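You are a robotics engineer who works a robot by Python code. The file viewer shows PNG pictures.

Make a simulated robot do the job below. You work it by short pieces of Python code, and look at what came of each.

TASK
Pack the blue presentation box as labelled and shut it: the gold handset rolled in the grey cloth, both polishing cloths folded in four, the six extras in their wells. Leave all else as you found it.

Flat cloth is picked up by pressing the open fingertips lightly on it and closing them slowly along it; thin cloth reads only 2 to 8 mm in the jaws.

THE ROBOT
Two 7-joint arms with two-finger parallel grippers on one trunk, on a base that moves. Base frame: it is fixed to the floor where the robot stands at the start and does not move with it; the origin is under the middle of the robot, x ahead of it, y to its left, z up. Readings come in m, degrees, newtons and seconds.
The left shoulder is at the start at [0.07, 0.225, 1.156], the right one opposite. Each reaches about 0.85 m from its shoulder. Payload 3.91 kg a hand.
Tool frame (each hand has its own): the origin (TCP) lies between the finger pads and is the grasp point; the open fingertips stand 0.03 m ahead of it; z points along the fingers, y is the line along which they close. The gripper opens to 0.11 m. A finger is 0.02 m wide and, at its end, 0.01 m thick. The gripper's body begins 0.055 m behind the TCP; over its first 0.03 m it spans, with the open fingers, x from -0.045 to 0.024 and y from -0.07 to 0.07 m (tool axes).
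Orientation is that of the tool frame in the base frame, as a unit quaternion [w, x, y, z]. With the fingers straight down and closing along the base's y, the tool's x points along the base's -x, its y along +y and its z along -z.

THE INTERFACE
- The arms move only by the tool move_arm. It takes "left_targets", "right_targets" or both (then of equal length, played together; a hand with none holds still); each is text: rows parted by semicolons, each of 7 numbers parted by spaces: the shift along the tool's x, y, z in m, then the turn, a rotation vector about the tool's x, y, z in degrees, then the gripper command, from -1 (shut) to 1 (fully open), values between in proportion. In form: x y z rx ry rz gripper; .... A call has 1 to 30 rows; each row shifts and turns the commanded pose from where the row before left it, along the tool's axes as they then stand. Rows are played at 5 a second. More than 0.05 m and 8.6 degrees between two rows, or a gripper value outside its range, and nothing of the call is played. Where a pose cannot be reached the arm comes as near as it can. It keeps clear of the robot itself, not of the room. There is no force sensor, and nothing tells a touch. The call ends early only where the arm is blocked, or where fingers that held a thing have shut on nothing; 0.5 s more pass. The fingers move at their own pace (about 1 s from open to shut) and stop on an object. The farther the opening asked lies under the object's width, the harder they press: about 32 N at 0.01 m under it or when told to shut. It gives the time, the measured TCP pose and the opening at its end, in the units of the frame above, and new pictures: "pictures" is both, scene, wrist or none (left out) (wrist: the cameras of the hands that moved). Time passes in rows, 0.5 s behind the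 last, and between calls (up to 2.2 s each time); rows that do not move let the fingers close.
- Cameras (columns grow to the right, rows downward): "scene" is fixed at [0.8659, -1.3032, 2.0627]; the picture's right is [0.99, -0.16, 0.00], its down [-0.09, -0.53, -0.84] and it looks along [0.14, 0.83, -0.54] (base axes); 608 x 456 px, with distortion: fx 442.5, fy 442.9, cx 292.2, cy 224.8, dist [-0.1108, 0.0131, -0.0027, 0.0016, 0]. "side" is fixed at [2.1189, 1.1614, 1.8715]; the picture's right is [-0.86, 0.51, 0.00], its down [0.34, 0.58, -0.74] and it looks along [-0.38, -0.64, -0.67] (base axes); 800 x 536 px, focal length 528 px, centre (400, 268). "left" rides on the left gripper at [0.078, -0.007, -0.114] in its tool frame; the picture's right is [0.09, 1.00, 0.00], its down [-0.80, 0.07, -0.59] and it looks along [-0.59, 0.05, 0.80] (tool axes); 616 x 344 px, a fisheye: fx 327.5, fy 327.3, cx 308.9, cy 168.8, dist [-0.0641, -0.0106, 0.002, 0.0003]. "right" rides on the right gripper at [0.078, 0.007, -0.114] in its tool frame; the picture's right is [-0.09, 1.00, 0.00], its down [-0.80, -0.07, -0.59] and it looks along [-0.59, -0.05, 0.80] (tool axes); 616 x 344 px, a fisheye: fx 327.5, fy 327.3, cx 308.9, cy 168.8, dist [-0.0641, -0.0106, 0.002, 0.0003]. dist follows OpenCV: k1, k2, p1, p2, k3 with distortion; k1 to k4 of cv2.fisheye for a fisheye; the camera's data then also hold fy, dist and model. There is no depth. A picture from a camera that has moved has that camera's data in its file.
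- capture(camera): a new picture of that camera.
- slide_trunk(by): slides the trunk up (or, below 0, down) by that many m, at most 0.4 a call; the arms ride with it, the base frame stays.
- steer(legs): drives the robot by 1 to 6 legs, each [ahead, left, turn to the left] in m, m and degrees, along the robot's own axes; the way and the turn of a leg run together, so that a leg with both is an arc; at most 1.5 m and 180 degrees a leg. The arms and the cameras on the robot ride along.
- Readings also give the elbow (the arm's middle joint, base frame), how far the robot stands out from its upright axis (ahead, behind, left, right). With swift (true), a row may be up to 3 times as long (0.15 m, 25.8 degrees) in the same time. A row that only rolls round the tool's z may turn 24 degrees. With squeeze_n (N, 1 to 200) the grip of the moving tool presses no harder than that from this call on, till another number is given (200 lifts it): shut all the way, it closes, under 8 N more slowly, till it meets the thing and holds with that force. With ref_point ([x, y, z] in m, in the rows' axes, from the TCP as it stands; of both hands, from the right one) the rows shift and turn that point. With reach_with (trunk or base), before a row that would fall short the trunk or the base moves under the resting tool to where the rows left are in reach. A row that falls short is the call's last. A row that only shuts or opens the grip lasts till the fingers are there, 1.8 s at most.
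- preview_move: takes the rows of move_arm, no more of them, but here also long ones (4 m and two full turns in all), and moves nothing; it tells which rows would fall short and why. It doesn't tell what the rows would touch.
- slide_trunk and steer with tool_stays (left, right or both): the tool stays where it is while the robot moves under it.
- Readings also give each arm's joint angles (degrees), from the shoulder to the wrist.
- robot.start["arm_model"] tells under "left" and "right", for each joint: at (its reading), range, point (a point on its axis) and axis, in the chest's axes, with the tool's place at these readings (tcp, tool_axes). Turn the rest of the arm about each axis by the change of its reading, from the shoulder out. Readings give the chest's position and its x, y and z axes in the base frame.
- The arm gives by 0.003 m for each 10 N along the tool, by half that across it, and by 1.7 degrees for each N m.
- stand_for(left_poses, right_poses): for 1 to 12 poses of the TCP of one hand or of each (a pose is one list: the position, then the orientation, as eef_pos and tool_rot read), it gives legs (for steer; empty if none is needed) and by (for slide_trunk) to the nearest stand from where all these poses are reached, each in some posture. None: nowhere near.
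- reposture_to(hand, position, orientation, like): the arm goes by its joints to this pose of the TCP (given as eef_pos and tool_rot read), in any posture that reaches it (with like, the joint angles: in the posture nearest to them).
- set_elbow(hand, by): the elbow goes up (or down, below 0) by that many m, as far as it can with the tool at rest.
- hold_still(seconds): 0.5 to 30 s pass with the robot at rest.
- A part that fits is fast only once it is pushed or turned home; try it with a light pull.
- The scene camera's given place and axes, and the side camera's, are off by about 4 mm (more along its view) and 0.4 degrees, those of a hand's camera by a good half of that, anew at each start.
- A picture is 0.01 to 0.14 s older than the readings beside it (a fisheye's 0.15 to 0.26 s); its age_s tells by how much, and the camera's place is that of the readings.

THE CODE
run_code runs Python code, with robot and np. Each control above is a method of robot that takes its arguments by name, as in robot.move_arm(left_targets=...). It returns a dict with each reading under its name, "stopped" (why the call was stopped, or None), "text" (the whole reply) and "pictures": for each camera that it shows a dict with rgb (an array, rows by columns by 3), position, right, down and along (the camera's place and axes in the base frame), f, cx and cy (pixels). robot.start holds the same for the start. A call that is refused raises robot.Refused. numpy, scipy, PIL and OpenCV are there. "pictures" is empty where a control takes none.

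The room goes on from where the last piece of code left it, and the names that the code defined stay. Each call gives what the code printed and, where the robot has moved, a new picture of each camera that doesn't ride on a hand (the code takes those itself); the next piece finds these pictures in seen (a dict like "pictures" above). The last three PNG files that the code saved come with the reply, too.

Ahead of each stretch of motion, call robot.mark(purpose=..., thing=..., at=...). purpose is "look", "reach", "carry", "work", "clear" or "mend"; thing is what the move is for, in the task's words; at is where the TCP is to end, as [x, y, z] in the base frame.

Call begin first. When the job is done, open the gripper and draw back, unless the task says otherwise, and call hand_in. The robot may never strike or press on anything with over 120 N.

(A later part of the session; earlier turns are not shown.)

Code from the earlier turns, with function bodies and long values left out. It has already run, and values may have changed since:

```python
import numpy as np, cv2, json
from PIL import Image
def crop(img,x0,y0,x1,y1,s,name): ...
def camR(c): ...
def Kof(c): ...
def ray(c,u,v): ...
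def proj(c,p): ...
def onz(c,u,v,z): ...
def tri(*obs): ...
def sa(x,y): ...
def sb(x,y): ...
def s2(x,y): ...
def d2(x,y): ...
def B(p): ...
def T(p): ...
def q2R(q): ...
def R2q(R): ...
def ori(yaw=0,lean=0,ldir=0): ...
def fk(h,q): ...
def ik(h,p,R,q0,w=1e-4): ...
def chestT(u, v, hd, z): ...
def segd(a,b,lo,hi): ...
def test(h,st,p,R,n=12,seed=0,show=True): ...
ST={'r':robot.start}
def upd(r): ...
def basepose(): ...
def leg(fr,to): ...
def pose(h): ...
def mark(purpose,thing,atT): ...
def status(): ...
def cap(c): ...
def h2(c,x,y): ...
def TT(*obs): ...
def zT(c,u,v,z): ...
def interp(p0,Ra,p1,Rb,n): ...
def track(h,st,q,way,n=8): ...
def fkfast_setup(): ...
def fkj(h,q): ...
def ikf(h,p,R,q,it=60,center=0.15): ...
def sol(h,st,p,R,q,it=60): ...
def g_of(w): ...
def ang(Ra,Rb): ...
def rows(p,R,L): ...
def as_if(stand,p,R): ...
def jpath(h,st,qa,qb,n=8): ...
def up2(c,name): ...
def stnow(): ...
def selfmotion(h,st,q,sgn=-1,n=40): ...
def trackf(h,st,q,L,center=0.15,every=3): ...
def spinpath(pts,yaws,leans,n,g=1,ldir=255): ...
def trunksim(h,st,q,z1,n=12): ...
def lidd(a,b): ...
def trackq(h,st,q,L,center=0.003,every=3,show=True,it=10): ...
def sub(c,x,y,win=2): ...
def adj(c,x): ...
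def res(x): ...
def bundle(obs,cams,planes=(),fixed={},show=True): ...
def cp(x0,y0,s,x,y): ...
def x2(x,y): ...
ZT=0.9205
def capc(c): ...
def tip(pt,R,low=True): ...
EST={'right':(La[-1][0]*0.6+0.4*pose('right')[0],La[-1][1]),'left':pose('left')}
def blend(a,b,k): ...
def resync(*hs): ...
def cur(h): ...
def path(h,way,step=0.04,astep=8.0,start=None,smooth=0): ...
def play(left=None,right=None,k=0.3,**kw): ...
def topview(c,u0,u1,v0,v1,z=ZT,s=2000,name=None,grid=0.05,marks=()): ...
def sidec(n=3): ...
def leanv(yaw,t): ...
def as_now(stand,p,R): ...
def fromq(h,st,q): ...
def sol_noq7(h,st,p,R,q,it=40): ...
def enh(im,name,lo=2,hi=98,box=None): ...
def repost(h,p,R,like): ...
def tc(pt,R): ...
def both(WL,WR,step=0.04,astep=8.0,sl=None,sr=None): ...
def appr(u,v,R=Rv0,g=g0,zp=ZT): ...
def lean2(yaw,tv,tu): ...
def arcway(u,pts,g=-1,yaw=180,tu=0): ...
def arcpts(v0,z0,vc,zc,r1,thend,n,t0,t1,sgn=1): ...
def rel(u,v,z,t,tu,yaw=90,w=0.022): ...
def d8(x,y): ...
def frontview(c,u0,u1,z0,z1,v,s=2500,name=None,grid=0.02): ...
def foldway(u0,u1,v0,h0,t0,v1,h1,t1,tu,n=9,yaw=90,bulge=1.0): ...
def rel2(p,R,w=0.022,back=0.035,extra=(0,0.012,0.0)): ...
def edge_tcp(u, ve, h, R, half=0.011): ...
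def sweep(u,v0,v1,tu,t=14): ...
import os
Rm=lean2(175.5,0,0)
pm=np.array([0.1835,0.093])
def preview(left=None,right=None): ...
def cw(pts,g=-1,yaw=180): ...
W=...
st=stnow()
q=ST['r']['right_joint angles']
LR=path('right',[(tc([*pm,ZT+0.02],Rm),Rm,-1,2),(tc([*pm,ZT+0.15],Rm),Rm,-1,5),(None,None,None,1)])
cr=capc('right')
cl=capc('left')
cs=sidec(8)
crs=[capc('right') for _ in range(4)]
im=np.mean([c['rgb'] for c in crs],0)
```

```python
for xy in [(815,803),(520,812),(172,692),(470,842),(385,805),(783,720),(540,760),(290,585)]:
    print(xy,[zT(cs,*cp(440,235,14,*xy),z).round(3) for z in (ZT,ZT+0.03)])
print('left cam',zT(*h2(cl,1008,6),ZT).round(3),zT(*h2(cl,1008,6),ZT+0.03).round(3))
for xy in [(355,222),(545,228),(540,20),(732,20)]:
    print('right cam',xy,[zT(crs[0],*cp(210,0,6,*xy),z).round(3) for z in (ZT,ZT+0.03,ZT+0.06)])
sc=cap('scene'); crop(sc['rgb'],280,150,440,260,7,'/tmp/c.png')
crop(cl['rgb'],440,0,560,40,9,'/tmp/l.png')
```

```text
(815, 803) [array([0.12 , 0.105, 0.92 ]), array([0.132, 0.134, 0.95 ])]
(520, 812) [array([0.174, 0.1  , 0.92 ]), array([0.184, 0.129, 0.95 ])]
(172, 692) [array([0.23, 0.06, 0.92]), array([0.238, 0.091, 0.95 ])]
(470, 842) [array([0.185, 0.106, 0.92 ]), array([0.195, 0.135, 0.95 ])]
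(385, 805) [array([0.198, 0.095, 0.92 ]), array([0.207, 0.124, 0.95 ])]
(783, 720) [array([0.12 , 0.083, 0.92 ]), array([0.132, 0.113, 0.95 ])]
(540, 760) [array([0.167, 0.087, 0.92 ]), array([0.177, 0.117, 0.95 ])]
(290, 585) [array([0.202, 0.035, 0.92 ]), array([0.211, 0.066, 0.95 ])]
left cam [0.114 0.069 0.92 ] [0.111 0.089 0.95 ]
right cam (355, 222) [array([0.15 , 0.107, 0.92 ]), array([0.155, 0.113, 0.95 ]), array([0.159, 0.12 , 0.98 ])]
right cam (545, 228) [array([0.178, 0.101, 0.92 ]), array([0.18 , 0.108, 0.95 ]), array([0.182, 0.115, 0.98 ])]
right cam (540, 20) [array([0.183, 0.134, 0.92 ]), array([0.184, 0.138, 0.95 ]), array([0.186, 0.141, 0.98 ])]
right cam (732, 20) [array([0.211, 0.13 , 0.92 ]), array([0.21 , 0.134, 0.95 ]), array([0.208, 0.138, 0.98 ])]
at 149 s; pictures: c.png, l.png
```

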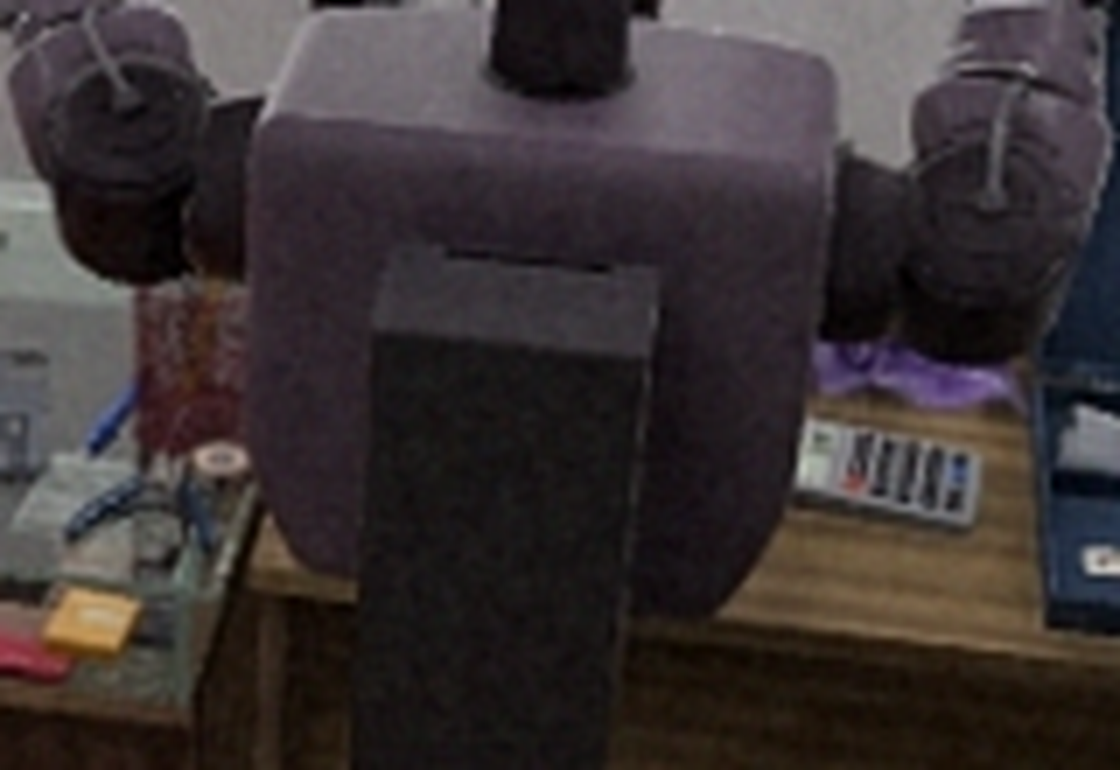

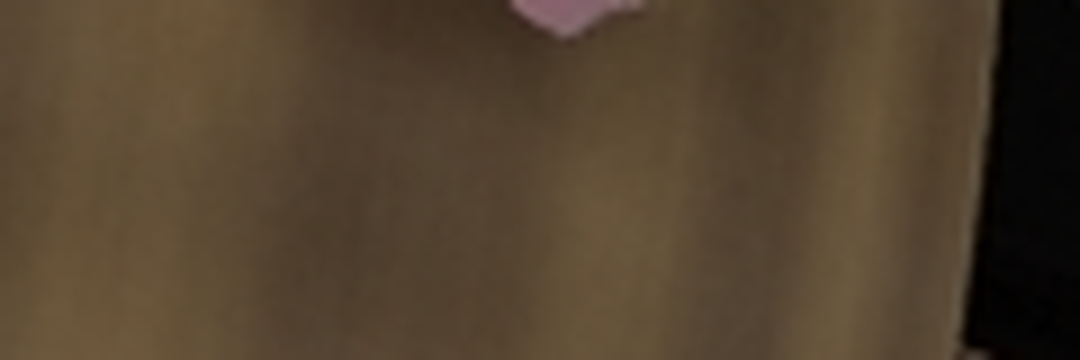

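```python
status()
R2=lean2(170,0,0)
pts=[(0.188,0.125,0.150),(0.195,0.16,0.143),(0.203,0.195,0.128),(0.21,0.23,0.107),(0.217,0.262,0.082),(0.222,0.29,0.057),(0.226,0.312,0.036),(0.228,0.325,0.022)]
W=[(tc([u,v,ZT+h],Rm),Rm,-1,1) for u,v,h in pts]+[(None,None,None,1)]
LR=path('right',W)
pv=preview(right=LR)
```

```text
t 149.0 base [ 0.185 -0.295 90.2  ] chest z 1.3152
left [0.018  0.2507 1.0808] z [ 0.067  0.001 -0.998] x [ 1.   -0.    0.07] w 0.0339 q [117.1, 28.1, -126.0, 87.9, -64.7, 26.3, -121.9] elb [-0.17  0.02  1.43]
right [0.1832 0.0926 1.0999] z [ 0.006  0.001 -1.   ] x [0.08 1.   0.  ] w 0.0094 q [127.9, 9.3, -118.3, 112.6, -56.5, 26.5, 16.3] elb [0.44 0.02 1.49]
every row is in reach
at 149 s; pictures: scene, side
```

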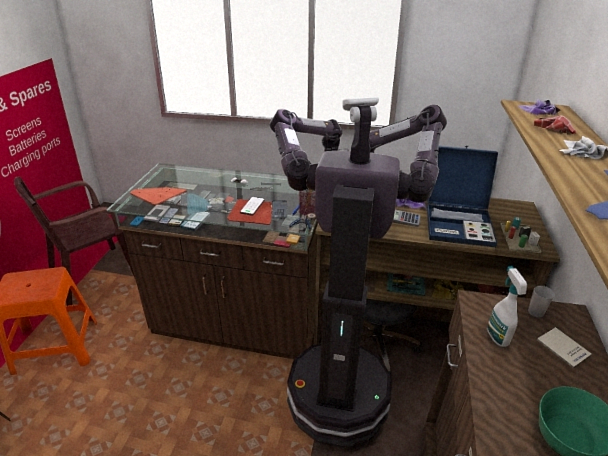

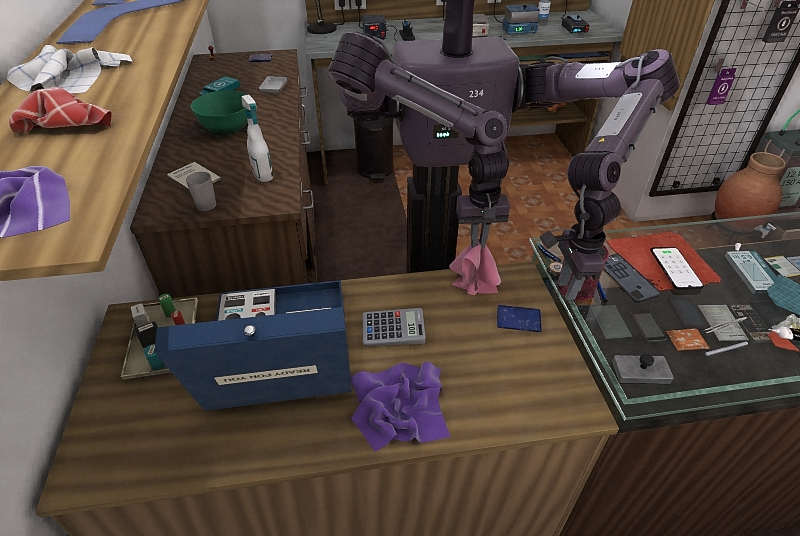

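```python
mark('mend','pink polishing cloth: came unfolded, lay it out again',LR[-1][0])
r=play(right=LR,k=0.3)
cr=capc('right'); up2(cr,'/tmp/r.png')
cl=capc('left'); up2(cl,'/tmp/l.png')
cs=sidec(3)
topview(cs,0.0,0.4,0.0,0.4,ZT,2600,'/tmp/s.png',grid=0.02);
```

```text
right at [0.2272 0.3257 0.9726] err [-0.0008  0.0007  0.0001] 0.4deg w 0.0094 q [  95   -5 -129   44  -64   31  -31] elb [0.37 0.07 1.33]
at 152 s; pictures: scene, side, r.png, l.png, s.png
```

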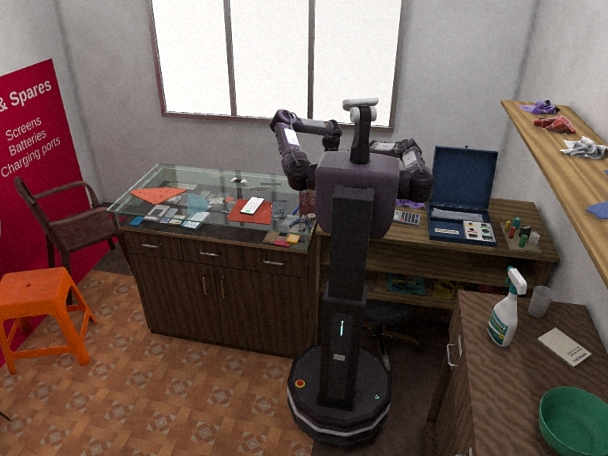

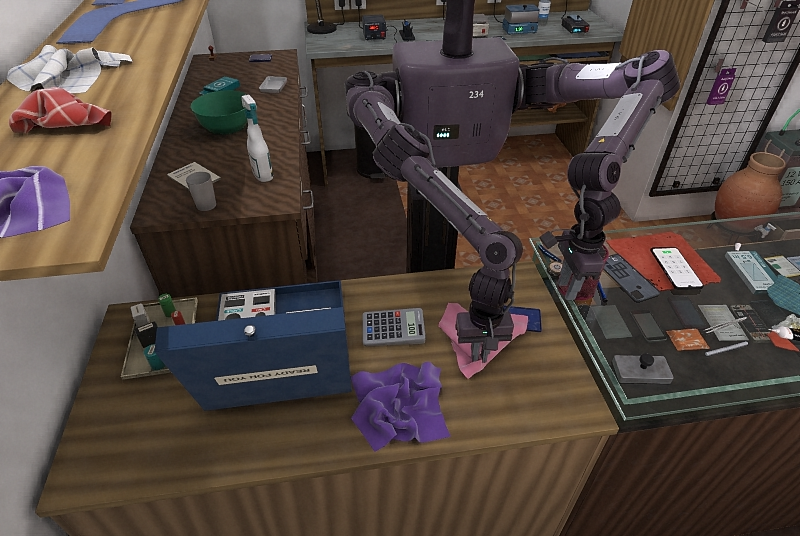

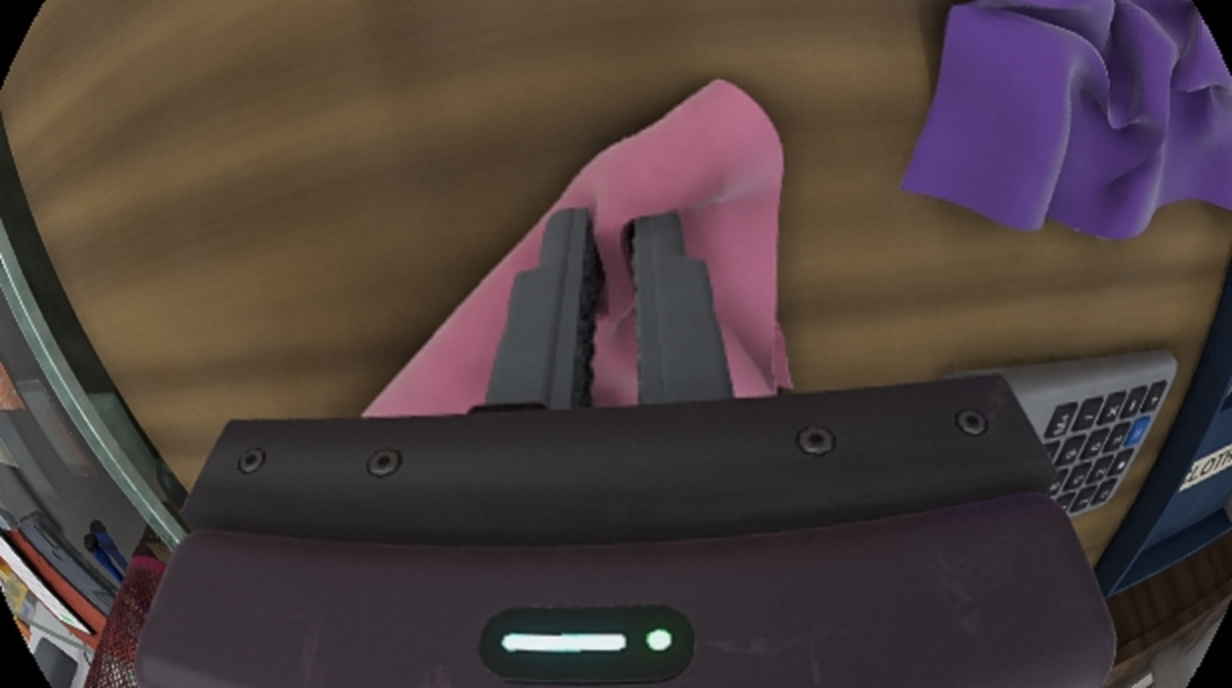

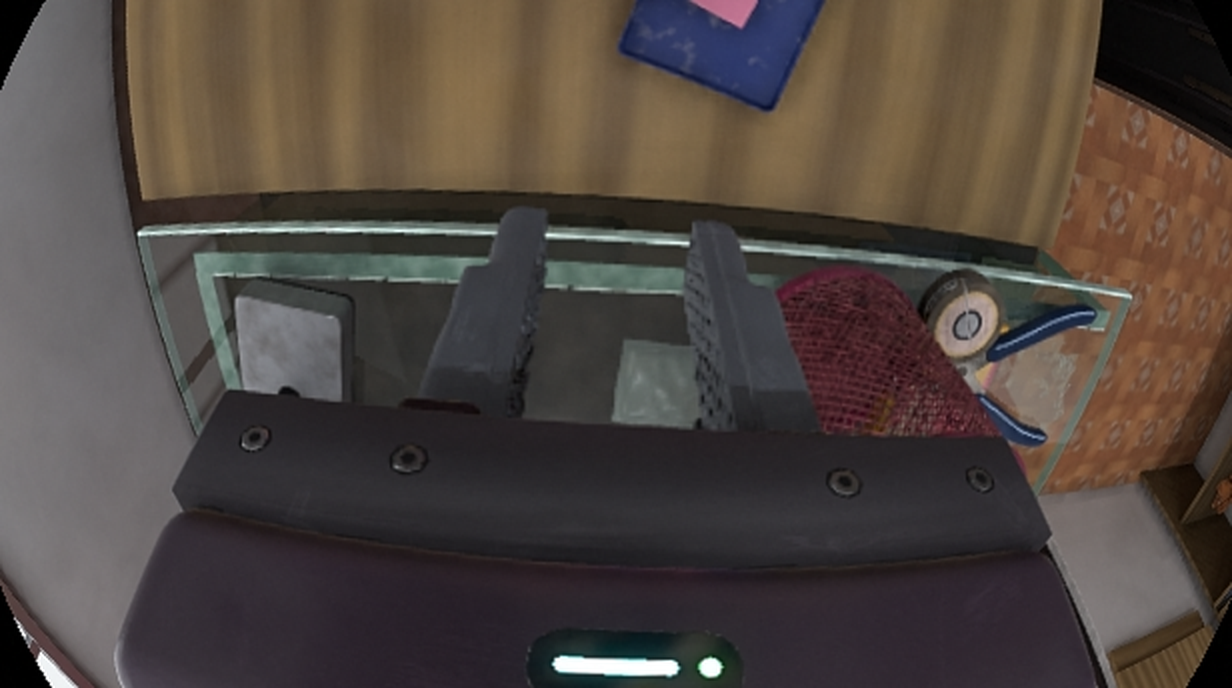

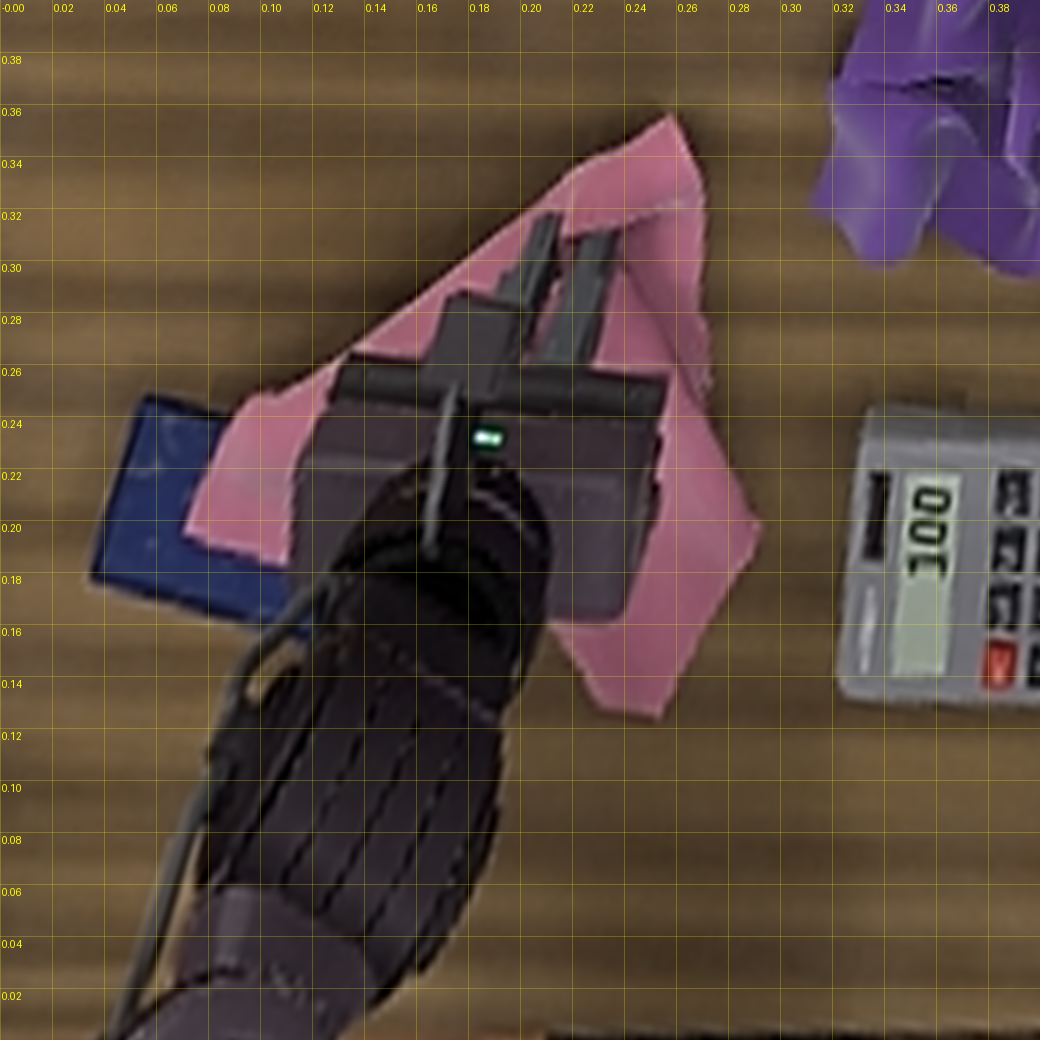

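```python
p0=EST['right'][0].copy(); g=g_of(0.033)
RRh=lean2(92,0,2); RLh=lean2(78,0,-2)
WR=[(p0,Rm,g_of(0.04),1),(p0+[0,-0.005,0.04],Rm,g_of(0.04),2),(tc([0.262,0.14,ZT+0.07],RRh),RRh,g,11),(None,None,None,1)]
WL=[(None,None,None,5),(tc([0.088,0.205,ZT+0.07],RLh),RLh,g,9),(None,None,None,1)]
LL=path('left',WL); LR=path('right',WR)
pv=preview(LL,LR)
if 'every row' in pv['text']:
    mark('reach','pink polishing cloth: its two near corners',LR[-1][0])
    r=play(LL,LR,k=0.5)
    cr=capc('right'); up2(cr,'/tmp/r.png')
    cl=capc('left'); up2(cl,'/tmp/l.png')
    cs=sidec(3)
    topview(cs,0.0,0.4,0.0,0.4,ZT,2600,'/tmp/s.png',grid=0.02);
```

```text
every row is in reach
left at [0.0868 0.2056 1.0202] err [-0.0001  0.0006 -0.0003] 0.3deg w 0.0339 q [ 111   22 -125   95  -60   17 -120] elb [-0.14  0.04  1.41]
right at [0.2629 0.1396 1.0201] err [-0.0001 -0.0004 -0.0004] 0.2deg w 0.0335 q [ 104   28 -112  108  -69    7   77] elb [0.53 0.04 1.37]
at 156 s; pictures: scene, side, r.png, l.png, s.png
```

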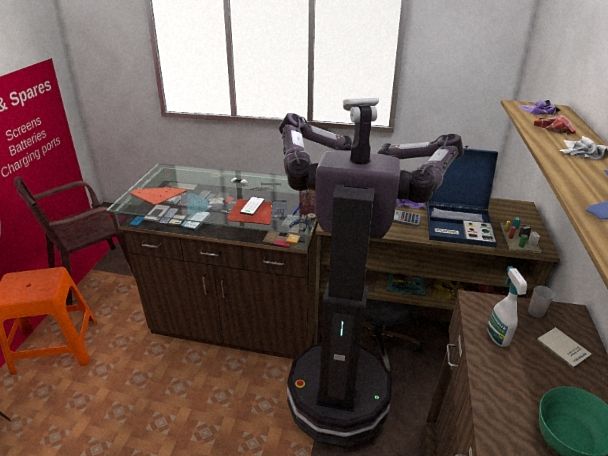

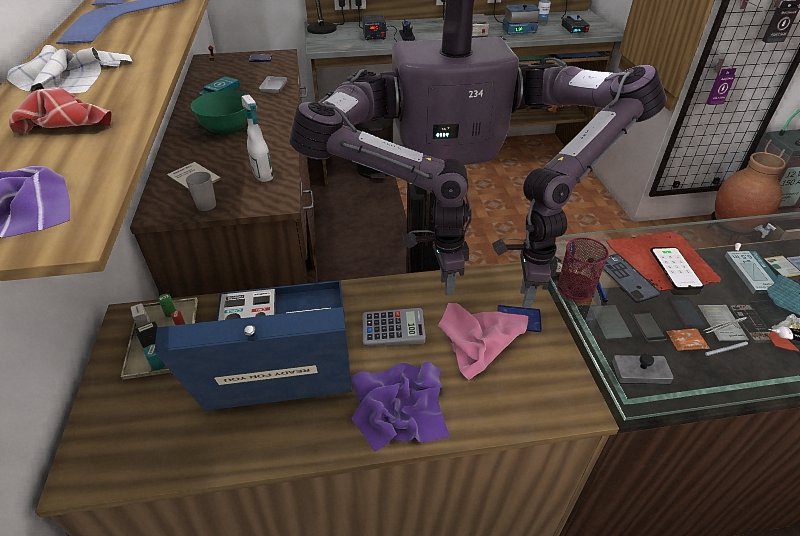

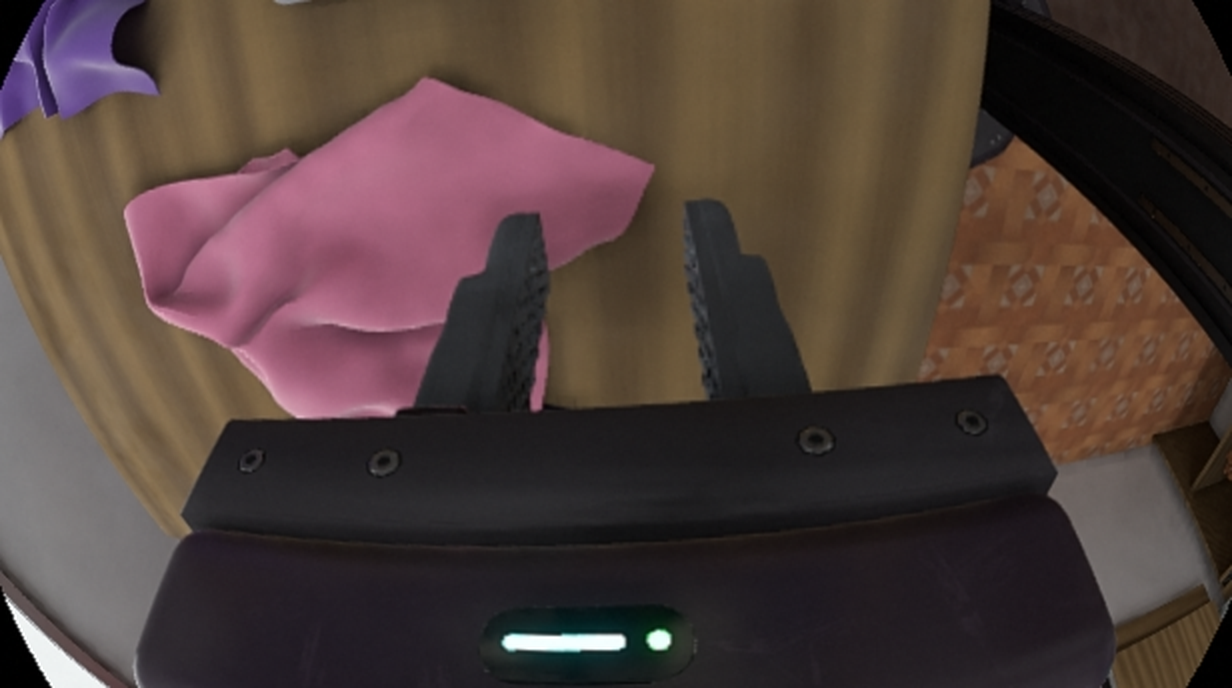

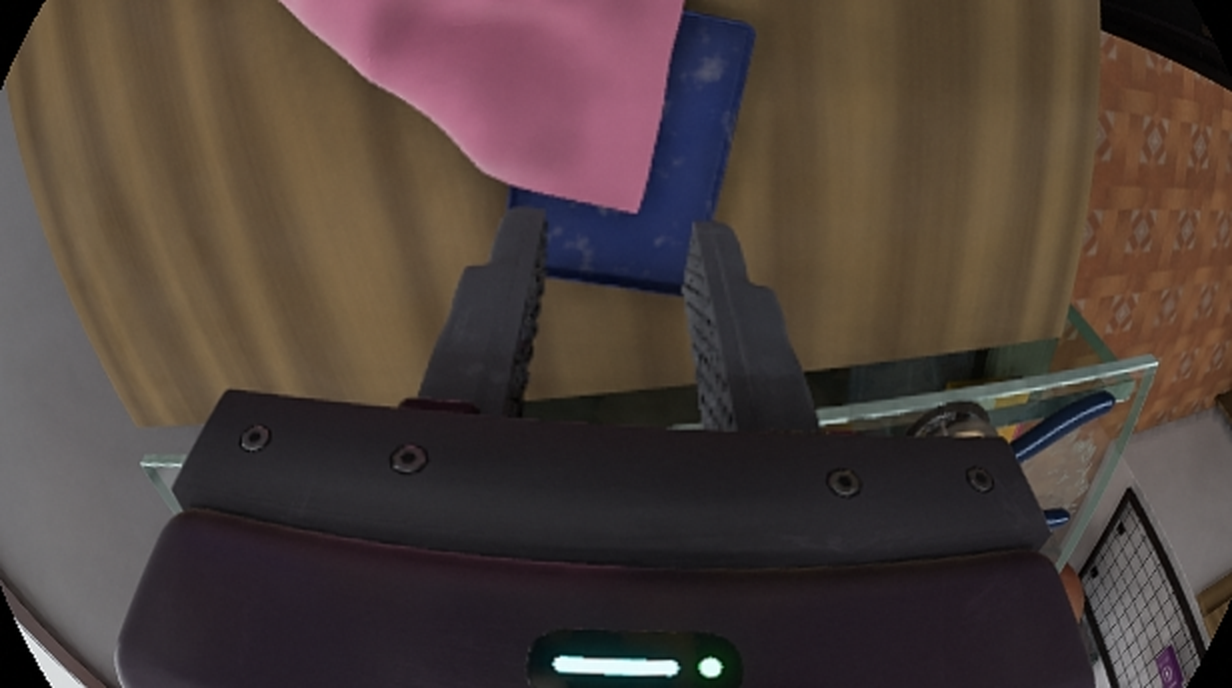

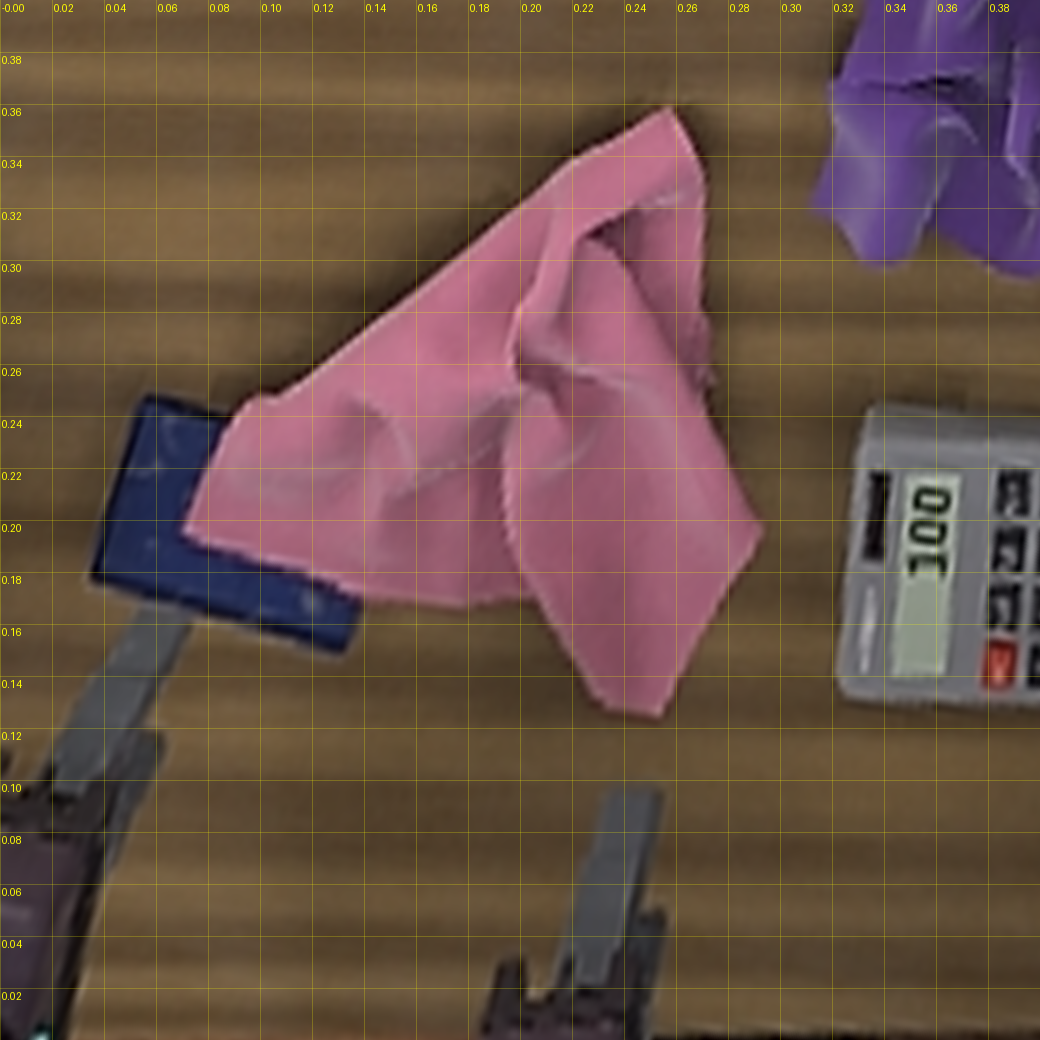

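```python
def sv(u,v,z=ZT): return (cs,*proj(cs,B(np.array([[u,v,z]])))[0])
print('B',TT(h2(cr,654,166),sv(0.2535,0.1245)))
print('kink',TT(h2(cr,617,238),sv(0.231,0.127)))
print('side',TT(h2(cr,427,77),sv(0.293,0.197)))
print('A',TT(h2(cl,638,213),sv(0.0705,0.196)))
print('A2',TT(h2(cl,482,173),sv(0.094,0.246)))
a=topview(cl,0.03,0.17,0.13,0.29,ZT+0.003,5000,'/tmp/l.png',grid=0.01)
b=topview(cr,0.18,0.32,0.09,0.25,ZT+0.001,5000,'/tmp/r.png',grid=0.01)
Image.fromarray(np.hstack([np.array(Image.open('/tmp/l.png')),np.array(Image.open('/tmp/r.png'))])).save('/tmp/lr.png')
os.remove('/tmp/l.png'); os.remove('/tmp/r.png')
crop(np.clip((cr['rgb'].astype(float)-30)*1.7,0,255).astype(np.uint8),200,25,345,150,8,'/tmp/c.png')
```

```text
B (array([0.2537, 0.128 , 0.9247]), [0.001, 0.001])
kink (array([0.2341, 0.1419, 0.9377]), [0.002, 0.002])
side (array([0.2932, 0.2015, 0.9259]), [0.0011, 0.0011])
A (array([0.072 , 0.2025, 0.9287]), [0.0022, 0.0022])
A2 (array([0.0951, 0.2531, 0.9297]), [0.0027, 0.0027])
Traceback (most recent call last):
  File "code101", line 9, in <module>
    Image.fromarray(np.hstack([np.array(Image.open('/tmp/l.png')),np.array(Image.open('/tmp/r.png'))])).save('/tmp/lr.png')
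                    ~~~~~~~~~^^^^^^^^^^^^^^^^^^^^^^^^^^^^^^^^^^^^^^^^^^^^^^^^^^^^^^^^^^^^^^^^^^^^^^^^^
ValueError: all the input array dimensions except for the concatenation axis must match exactly, but along dimension 0, the array at index 0 has size 799 and the array at index 1 has size 800
at 156 s; pictures: l.png, r.png
```

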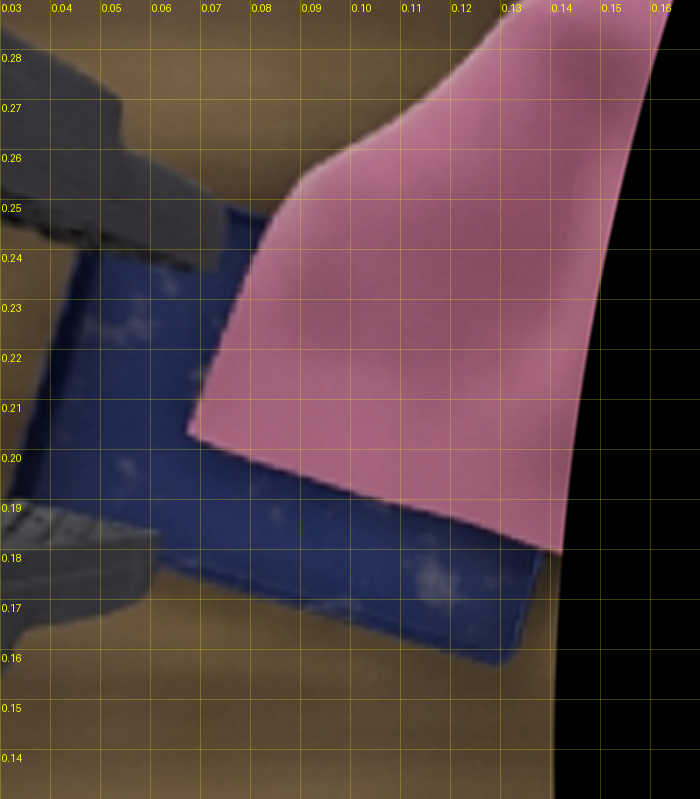

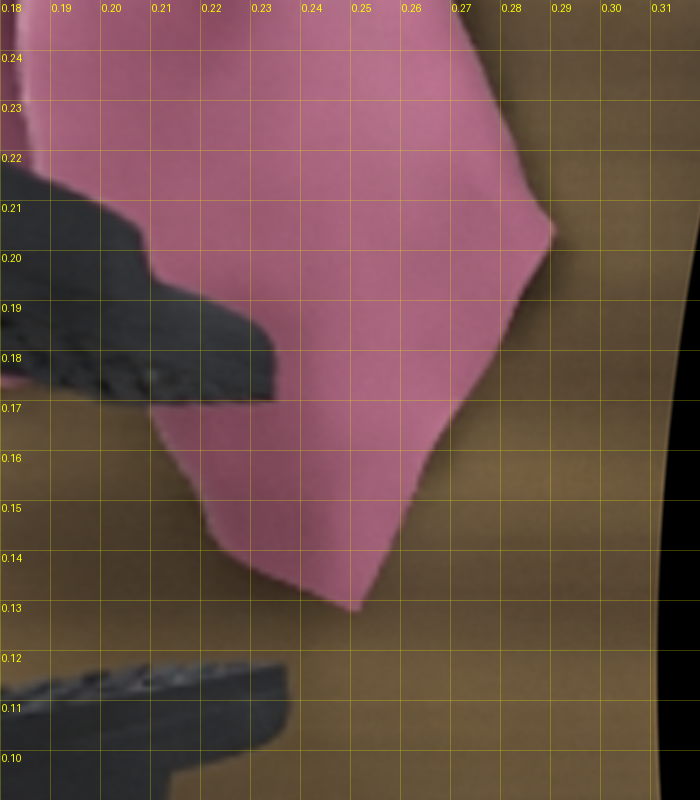

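```python
def hempt(corner,a_in,a_edge,side=0.012,off=0.004,w=0.030):
    # corner xy; a_in: direction (deg) into the cloth along the closing line; a_edge: direction along the pinched edge
    d=np.array([np.cos(np.radians(a_in)),np.sin(np.radians(a_in))]); e=np.array([np.cos(np.radians(a_edge)),np.sin(np.radians(a_edge))])
    return np.array(corner)+e*side+d*(w/2-off), d
w=0.031; g=g_of(w)
pl,dl=hempt((0.070,0.2005),72.5,-17.5,w=w); pr,dr=hempt((0.2525,0.1275),66,156,w=w)
Rl=lean2(72.5,0,-1.5); Rr_=lean2(66,0,1.5); print(pl,pr)
WL=[(tc([*pl,ZT+0.025],Rl),Rl,g,3),(tc([*pl,ZT+0.0018],Rl),Rl,g,3),(None,None,None,1)]
WR=[(tc([*pr,ZT+0.025],Rr_),Rr_,g,3),(tc([*pr,ZT+0.0002],Rr_),Rr_,g,3),(None,None,None,1)]
LL,LR=both(WL,WR)
pv=preview(LL,LR)
if 'every row' in pv['text']:
    mark('reach','pink polishing cloth: its two near corners',LR[-1][0])
    r=play(LL,LR,k=0)
    cr=capc('right'); up2(cr,'/tmp/r.png')
    cl=capc('left'); up2(cl,'/tmp/l.png')
```

```text
[0.0849 0.2079] [0.2462 0.1429]
every row is in reach
left at [0.084  0.2079 0.9549] err [-0.0001  0.      0.0026] 0.4deg w 0.0308 q [ 102   20 -126   89  -57   11 -128] elb [-0.13  0.06  1.36]
right at [0.2468 0.143  0.9522] err [-0.0002  0.0002  0.0015] 0.4deg w 0.0308 q [  94   22 -114  100  -66    0  101] elb [0.51 0.06 1.33]
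at 158 s; pictures: scene, side, r.png, l.png
```

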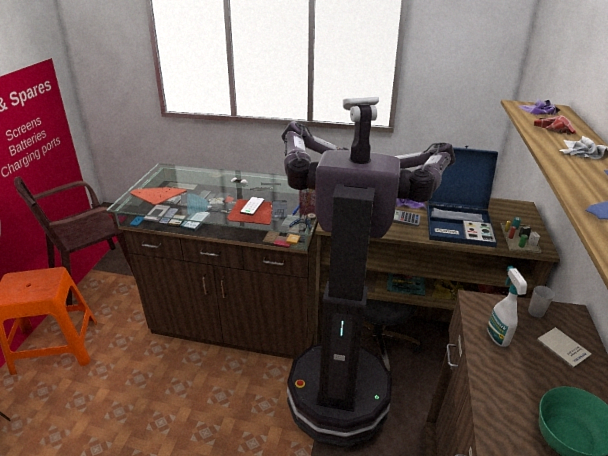

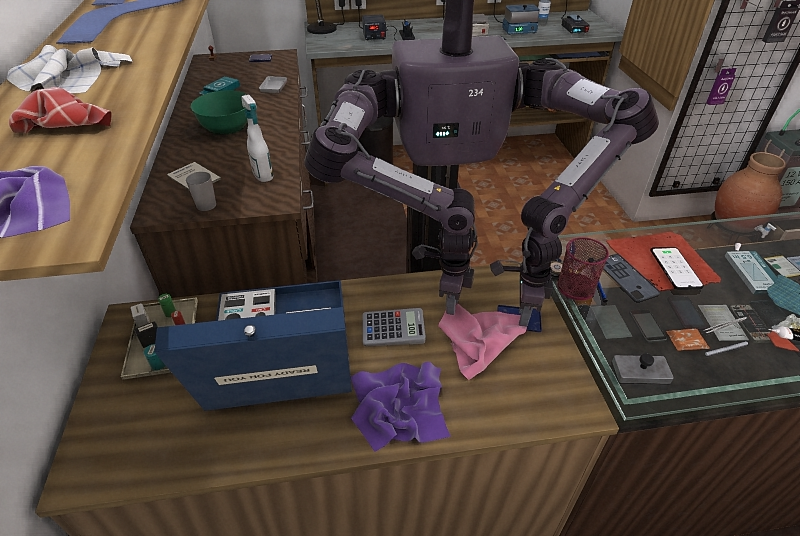

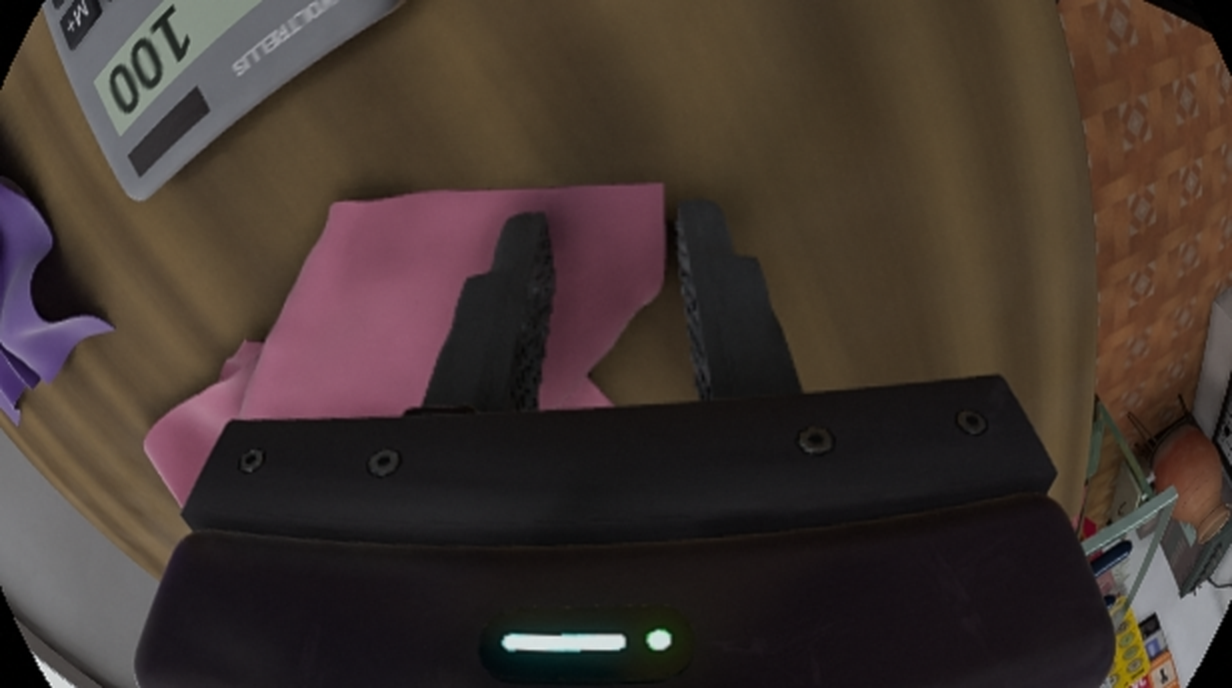

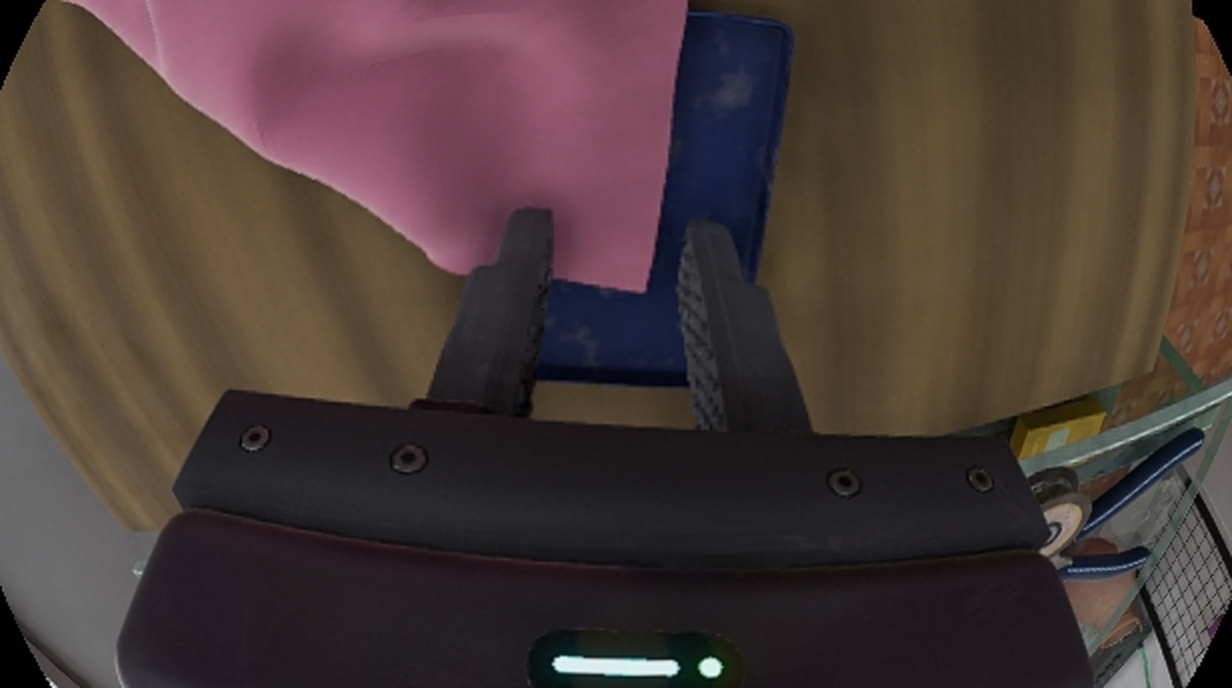

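```python
pL0=EST['left'][0]+[*(dl*0.010),0.0009]; pR0=EST['right'][0]+[*(dr*0.010),0]
LL,LR=both([(pL0,Rl,-1,6),(pL0,Rl,-1,2)],[(pR0,Rr_,-1,6),(pR0,Rr_,-1,2)])
mark('work','pink polishing cloth: pinch its two near corners',pR0)
r=play(LL,LR,k=0)
cr=capc('right'); up2(cr,'/tmp/r.png')
cl=capc('left'); up2(cl,'/tmp/l.png')
```

```text
left at [0.0868 0.2177 0.9553] err [-0.0003  0.0003  0.0021] 0.1deg w 0.002 q [ 101   18 -126   86  -57   13 -129] elb [-0.12  0.06  1.36]
right at [0.2501 0.1518 0.952 ] err [-0.0009 -0.0003  0.0013] 0.2deg w 0.002 q [  94   22 -114   98  -66    0   99] elb [0.51 0.06 1.33]
at 160 s; pictures: scene, side, r.png, l.png
```

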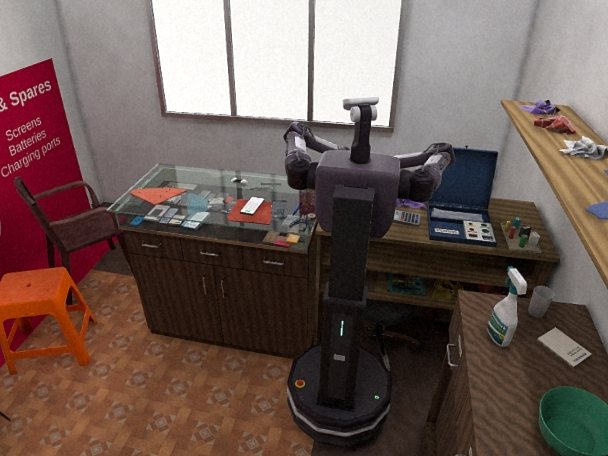

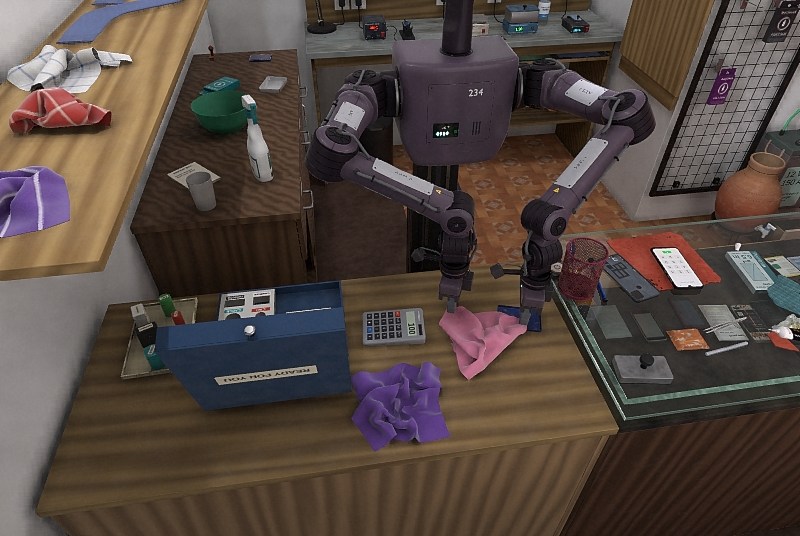

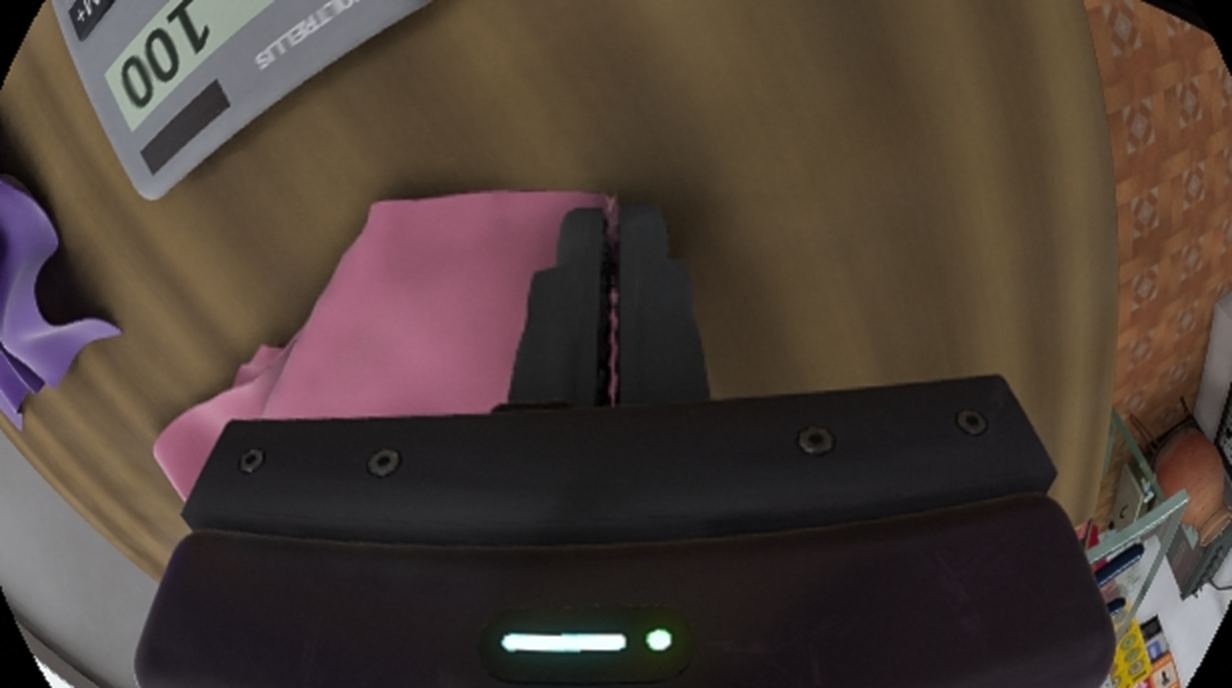

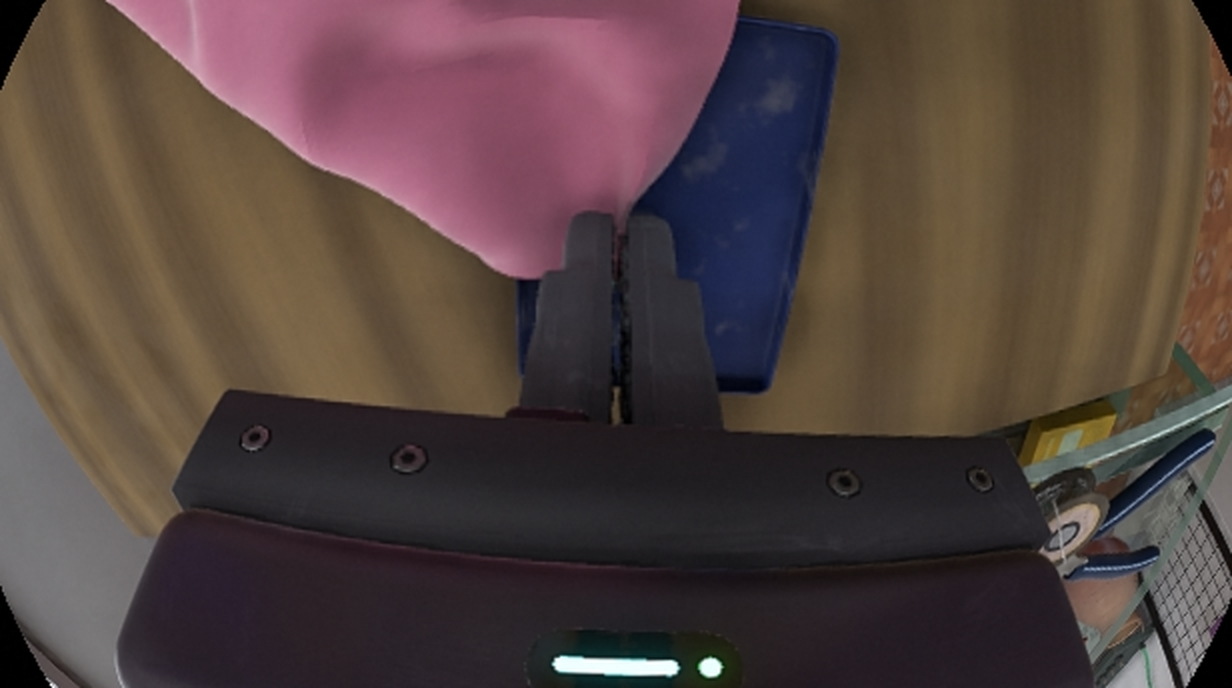

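```python
def seq(Ls,Rs,show=True):
    # coarse preview of a chain of two-hand poses
    LL,LR=both(Ls,Rs,step=0.1,astep=20)
    pv=preview(LL,LR)
    if show:
        LL,LR=both(Ls,Rs,step=0.04,astep=8)
        st=stnow()
        for h,L in(('left',LL),('right',LR)):
            o=trackq(h,st,ST['r'][h+'_joint angles'],L,center=0.04,it=14,show=False)
            keys=(Ls if h=='left' else Rs); j=0
            for (q,e,pts),l in zip(o,L):
                if j<len(keys) and np.allclose(l[0],keys[j][0]): print(h,j,l[0].round(2),'%.3f'%e,q.round(0),pts[3].round(2)); j+=1
    return pv
def P(u,v,h,yaw,tv=0,tu=0,g=-1):
    R=lean2(yaw,tv,tu); return (tc([u,v,ZT+h],R),R,g)
Ls=[P(0.095,0.19,0.2,90),P(0.125,0.11,0.28,135),P(0.16,0.052,0.24,180),P(0.33,0.052,0.10,180),P(0.205,0.052,0.01,180),P(0.192,0.17,0.06,225,0,-10),P(0.192,0.27,0.0,270,0,-10),P(0.192,0.17,0.09,270,0,-10),P(0.192,0.067,0.01,270,0,-10)]
Rs=[P(0.29,0.19,0.2,90),P(0.275,0.26,0.28,135),P(0.16,0.262,0.24,180),P(0.33,0.262,0.10,180),P(0.205,0.262,0.01,180),P(0.31,0.27,0.06,135,0,10),P(0.286,0.27,0.0,90,0,10),P(0.286,0.17,0.09,90,0,10),P(0.286,0.067,0.01,90,0,10)]
pv=seq(Ls,Rs)
```

```text
every row is in reach
left 0 [0.1  0.19 1.15] 0.000 [ 121.   22. -114.   96.  -76.   28. -109.] [-0.14  0.02  1.46]
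left 1 [0.12 0.11 1.23] 0.000 [ 135.   23. -108.  108.  -78.   39.  -52.] [-0.14 -0.02  1.51]
left 2 [0.16 0.05 1.19] 0.000 [ 132.   20. -104.  119.  -71.   35.   10.] [-0.12 -0.01  1.51]
left 3 [0.33 0.05 1.05] 0.000 [ 114.  -16. -111.   90.  -61.   23.   18.] [0.06 0.03 1.43]
left 4 [0.2  0.05 0.96] 0.000 [ 104.    2. -122.  107.  -56.    5.   12.] [-0.03  0.06  1.38]
left 5 [0.19 0.17 1.01] 0.000 [  99.   17. -111.   94.  -61.   10.   33.] [-0.11  0.06  1.36]
left 6 [0.19 0.27 0.95] 0.000 [  87.    5. -108.   58.  -64.   13.   55.] [-0.05  0.07  1.29]
left 7 [0.19 0.17 1.04] 0.000 [  96.   19. -100.   93.  -71.    8.   75.] [-0.12  0.06  1.34]
left 8 [0.19 0.07 0.96] 0.000 [  88.   22. -107.  110.  -64.   -7.   86.] [-0.13  0.06  1.3 ]
right 0 [0.29 0.19 1.15] 0.000 [ 121.   25. -113.   97.  -78.   26.   69.] [0.52 0.02 1.45]
right 1 [0.28 0.26 1.23] 0.000 [ 131.    8. -128.   73.  -75.   48.   12.] [0.44 0.01 1.51]
right 2 [0.16 0.26 1.19] 0.000 [ 127.   -9. -131.   62.  -64.   54.  -19.] [0.35 0.02 1.48]
right 3 [0.33 0.26 1.05] 0.000 [ 113.   19. -130.   81.  -61.   27.  -29.] [0.49 0.04 1.42]
right 4 [0.2  0.26 0.96] 0.000 [  96.    0. -124.   62.  -62.   21.  -25.] [0.39 0.07 1.34]
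right 5 [0.32 0.27 1.01] 0.000 [  96.   28. -109.   75.  -68.   16.    5.] [0.53 0.05 1.34]
right 6 [0.29 0.27 0.95] 0.000 [  85.   23. -103.   68.  -67.    8.   46.] [0.51 0.05 1.29]
right 7 [0.29 0.17 1.04] 0.000 [ 94.  38. -99. 102. -74.   6.  65.] [0.58 0.02 1.33]
right 8 [0.29 0.07 0.96] 0.000 [  86.   44. -106.  120.  -65.   -9.   73.] [0.6 0.  1.3]
at 160 s; pictures: scene, side
```

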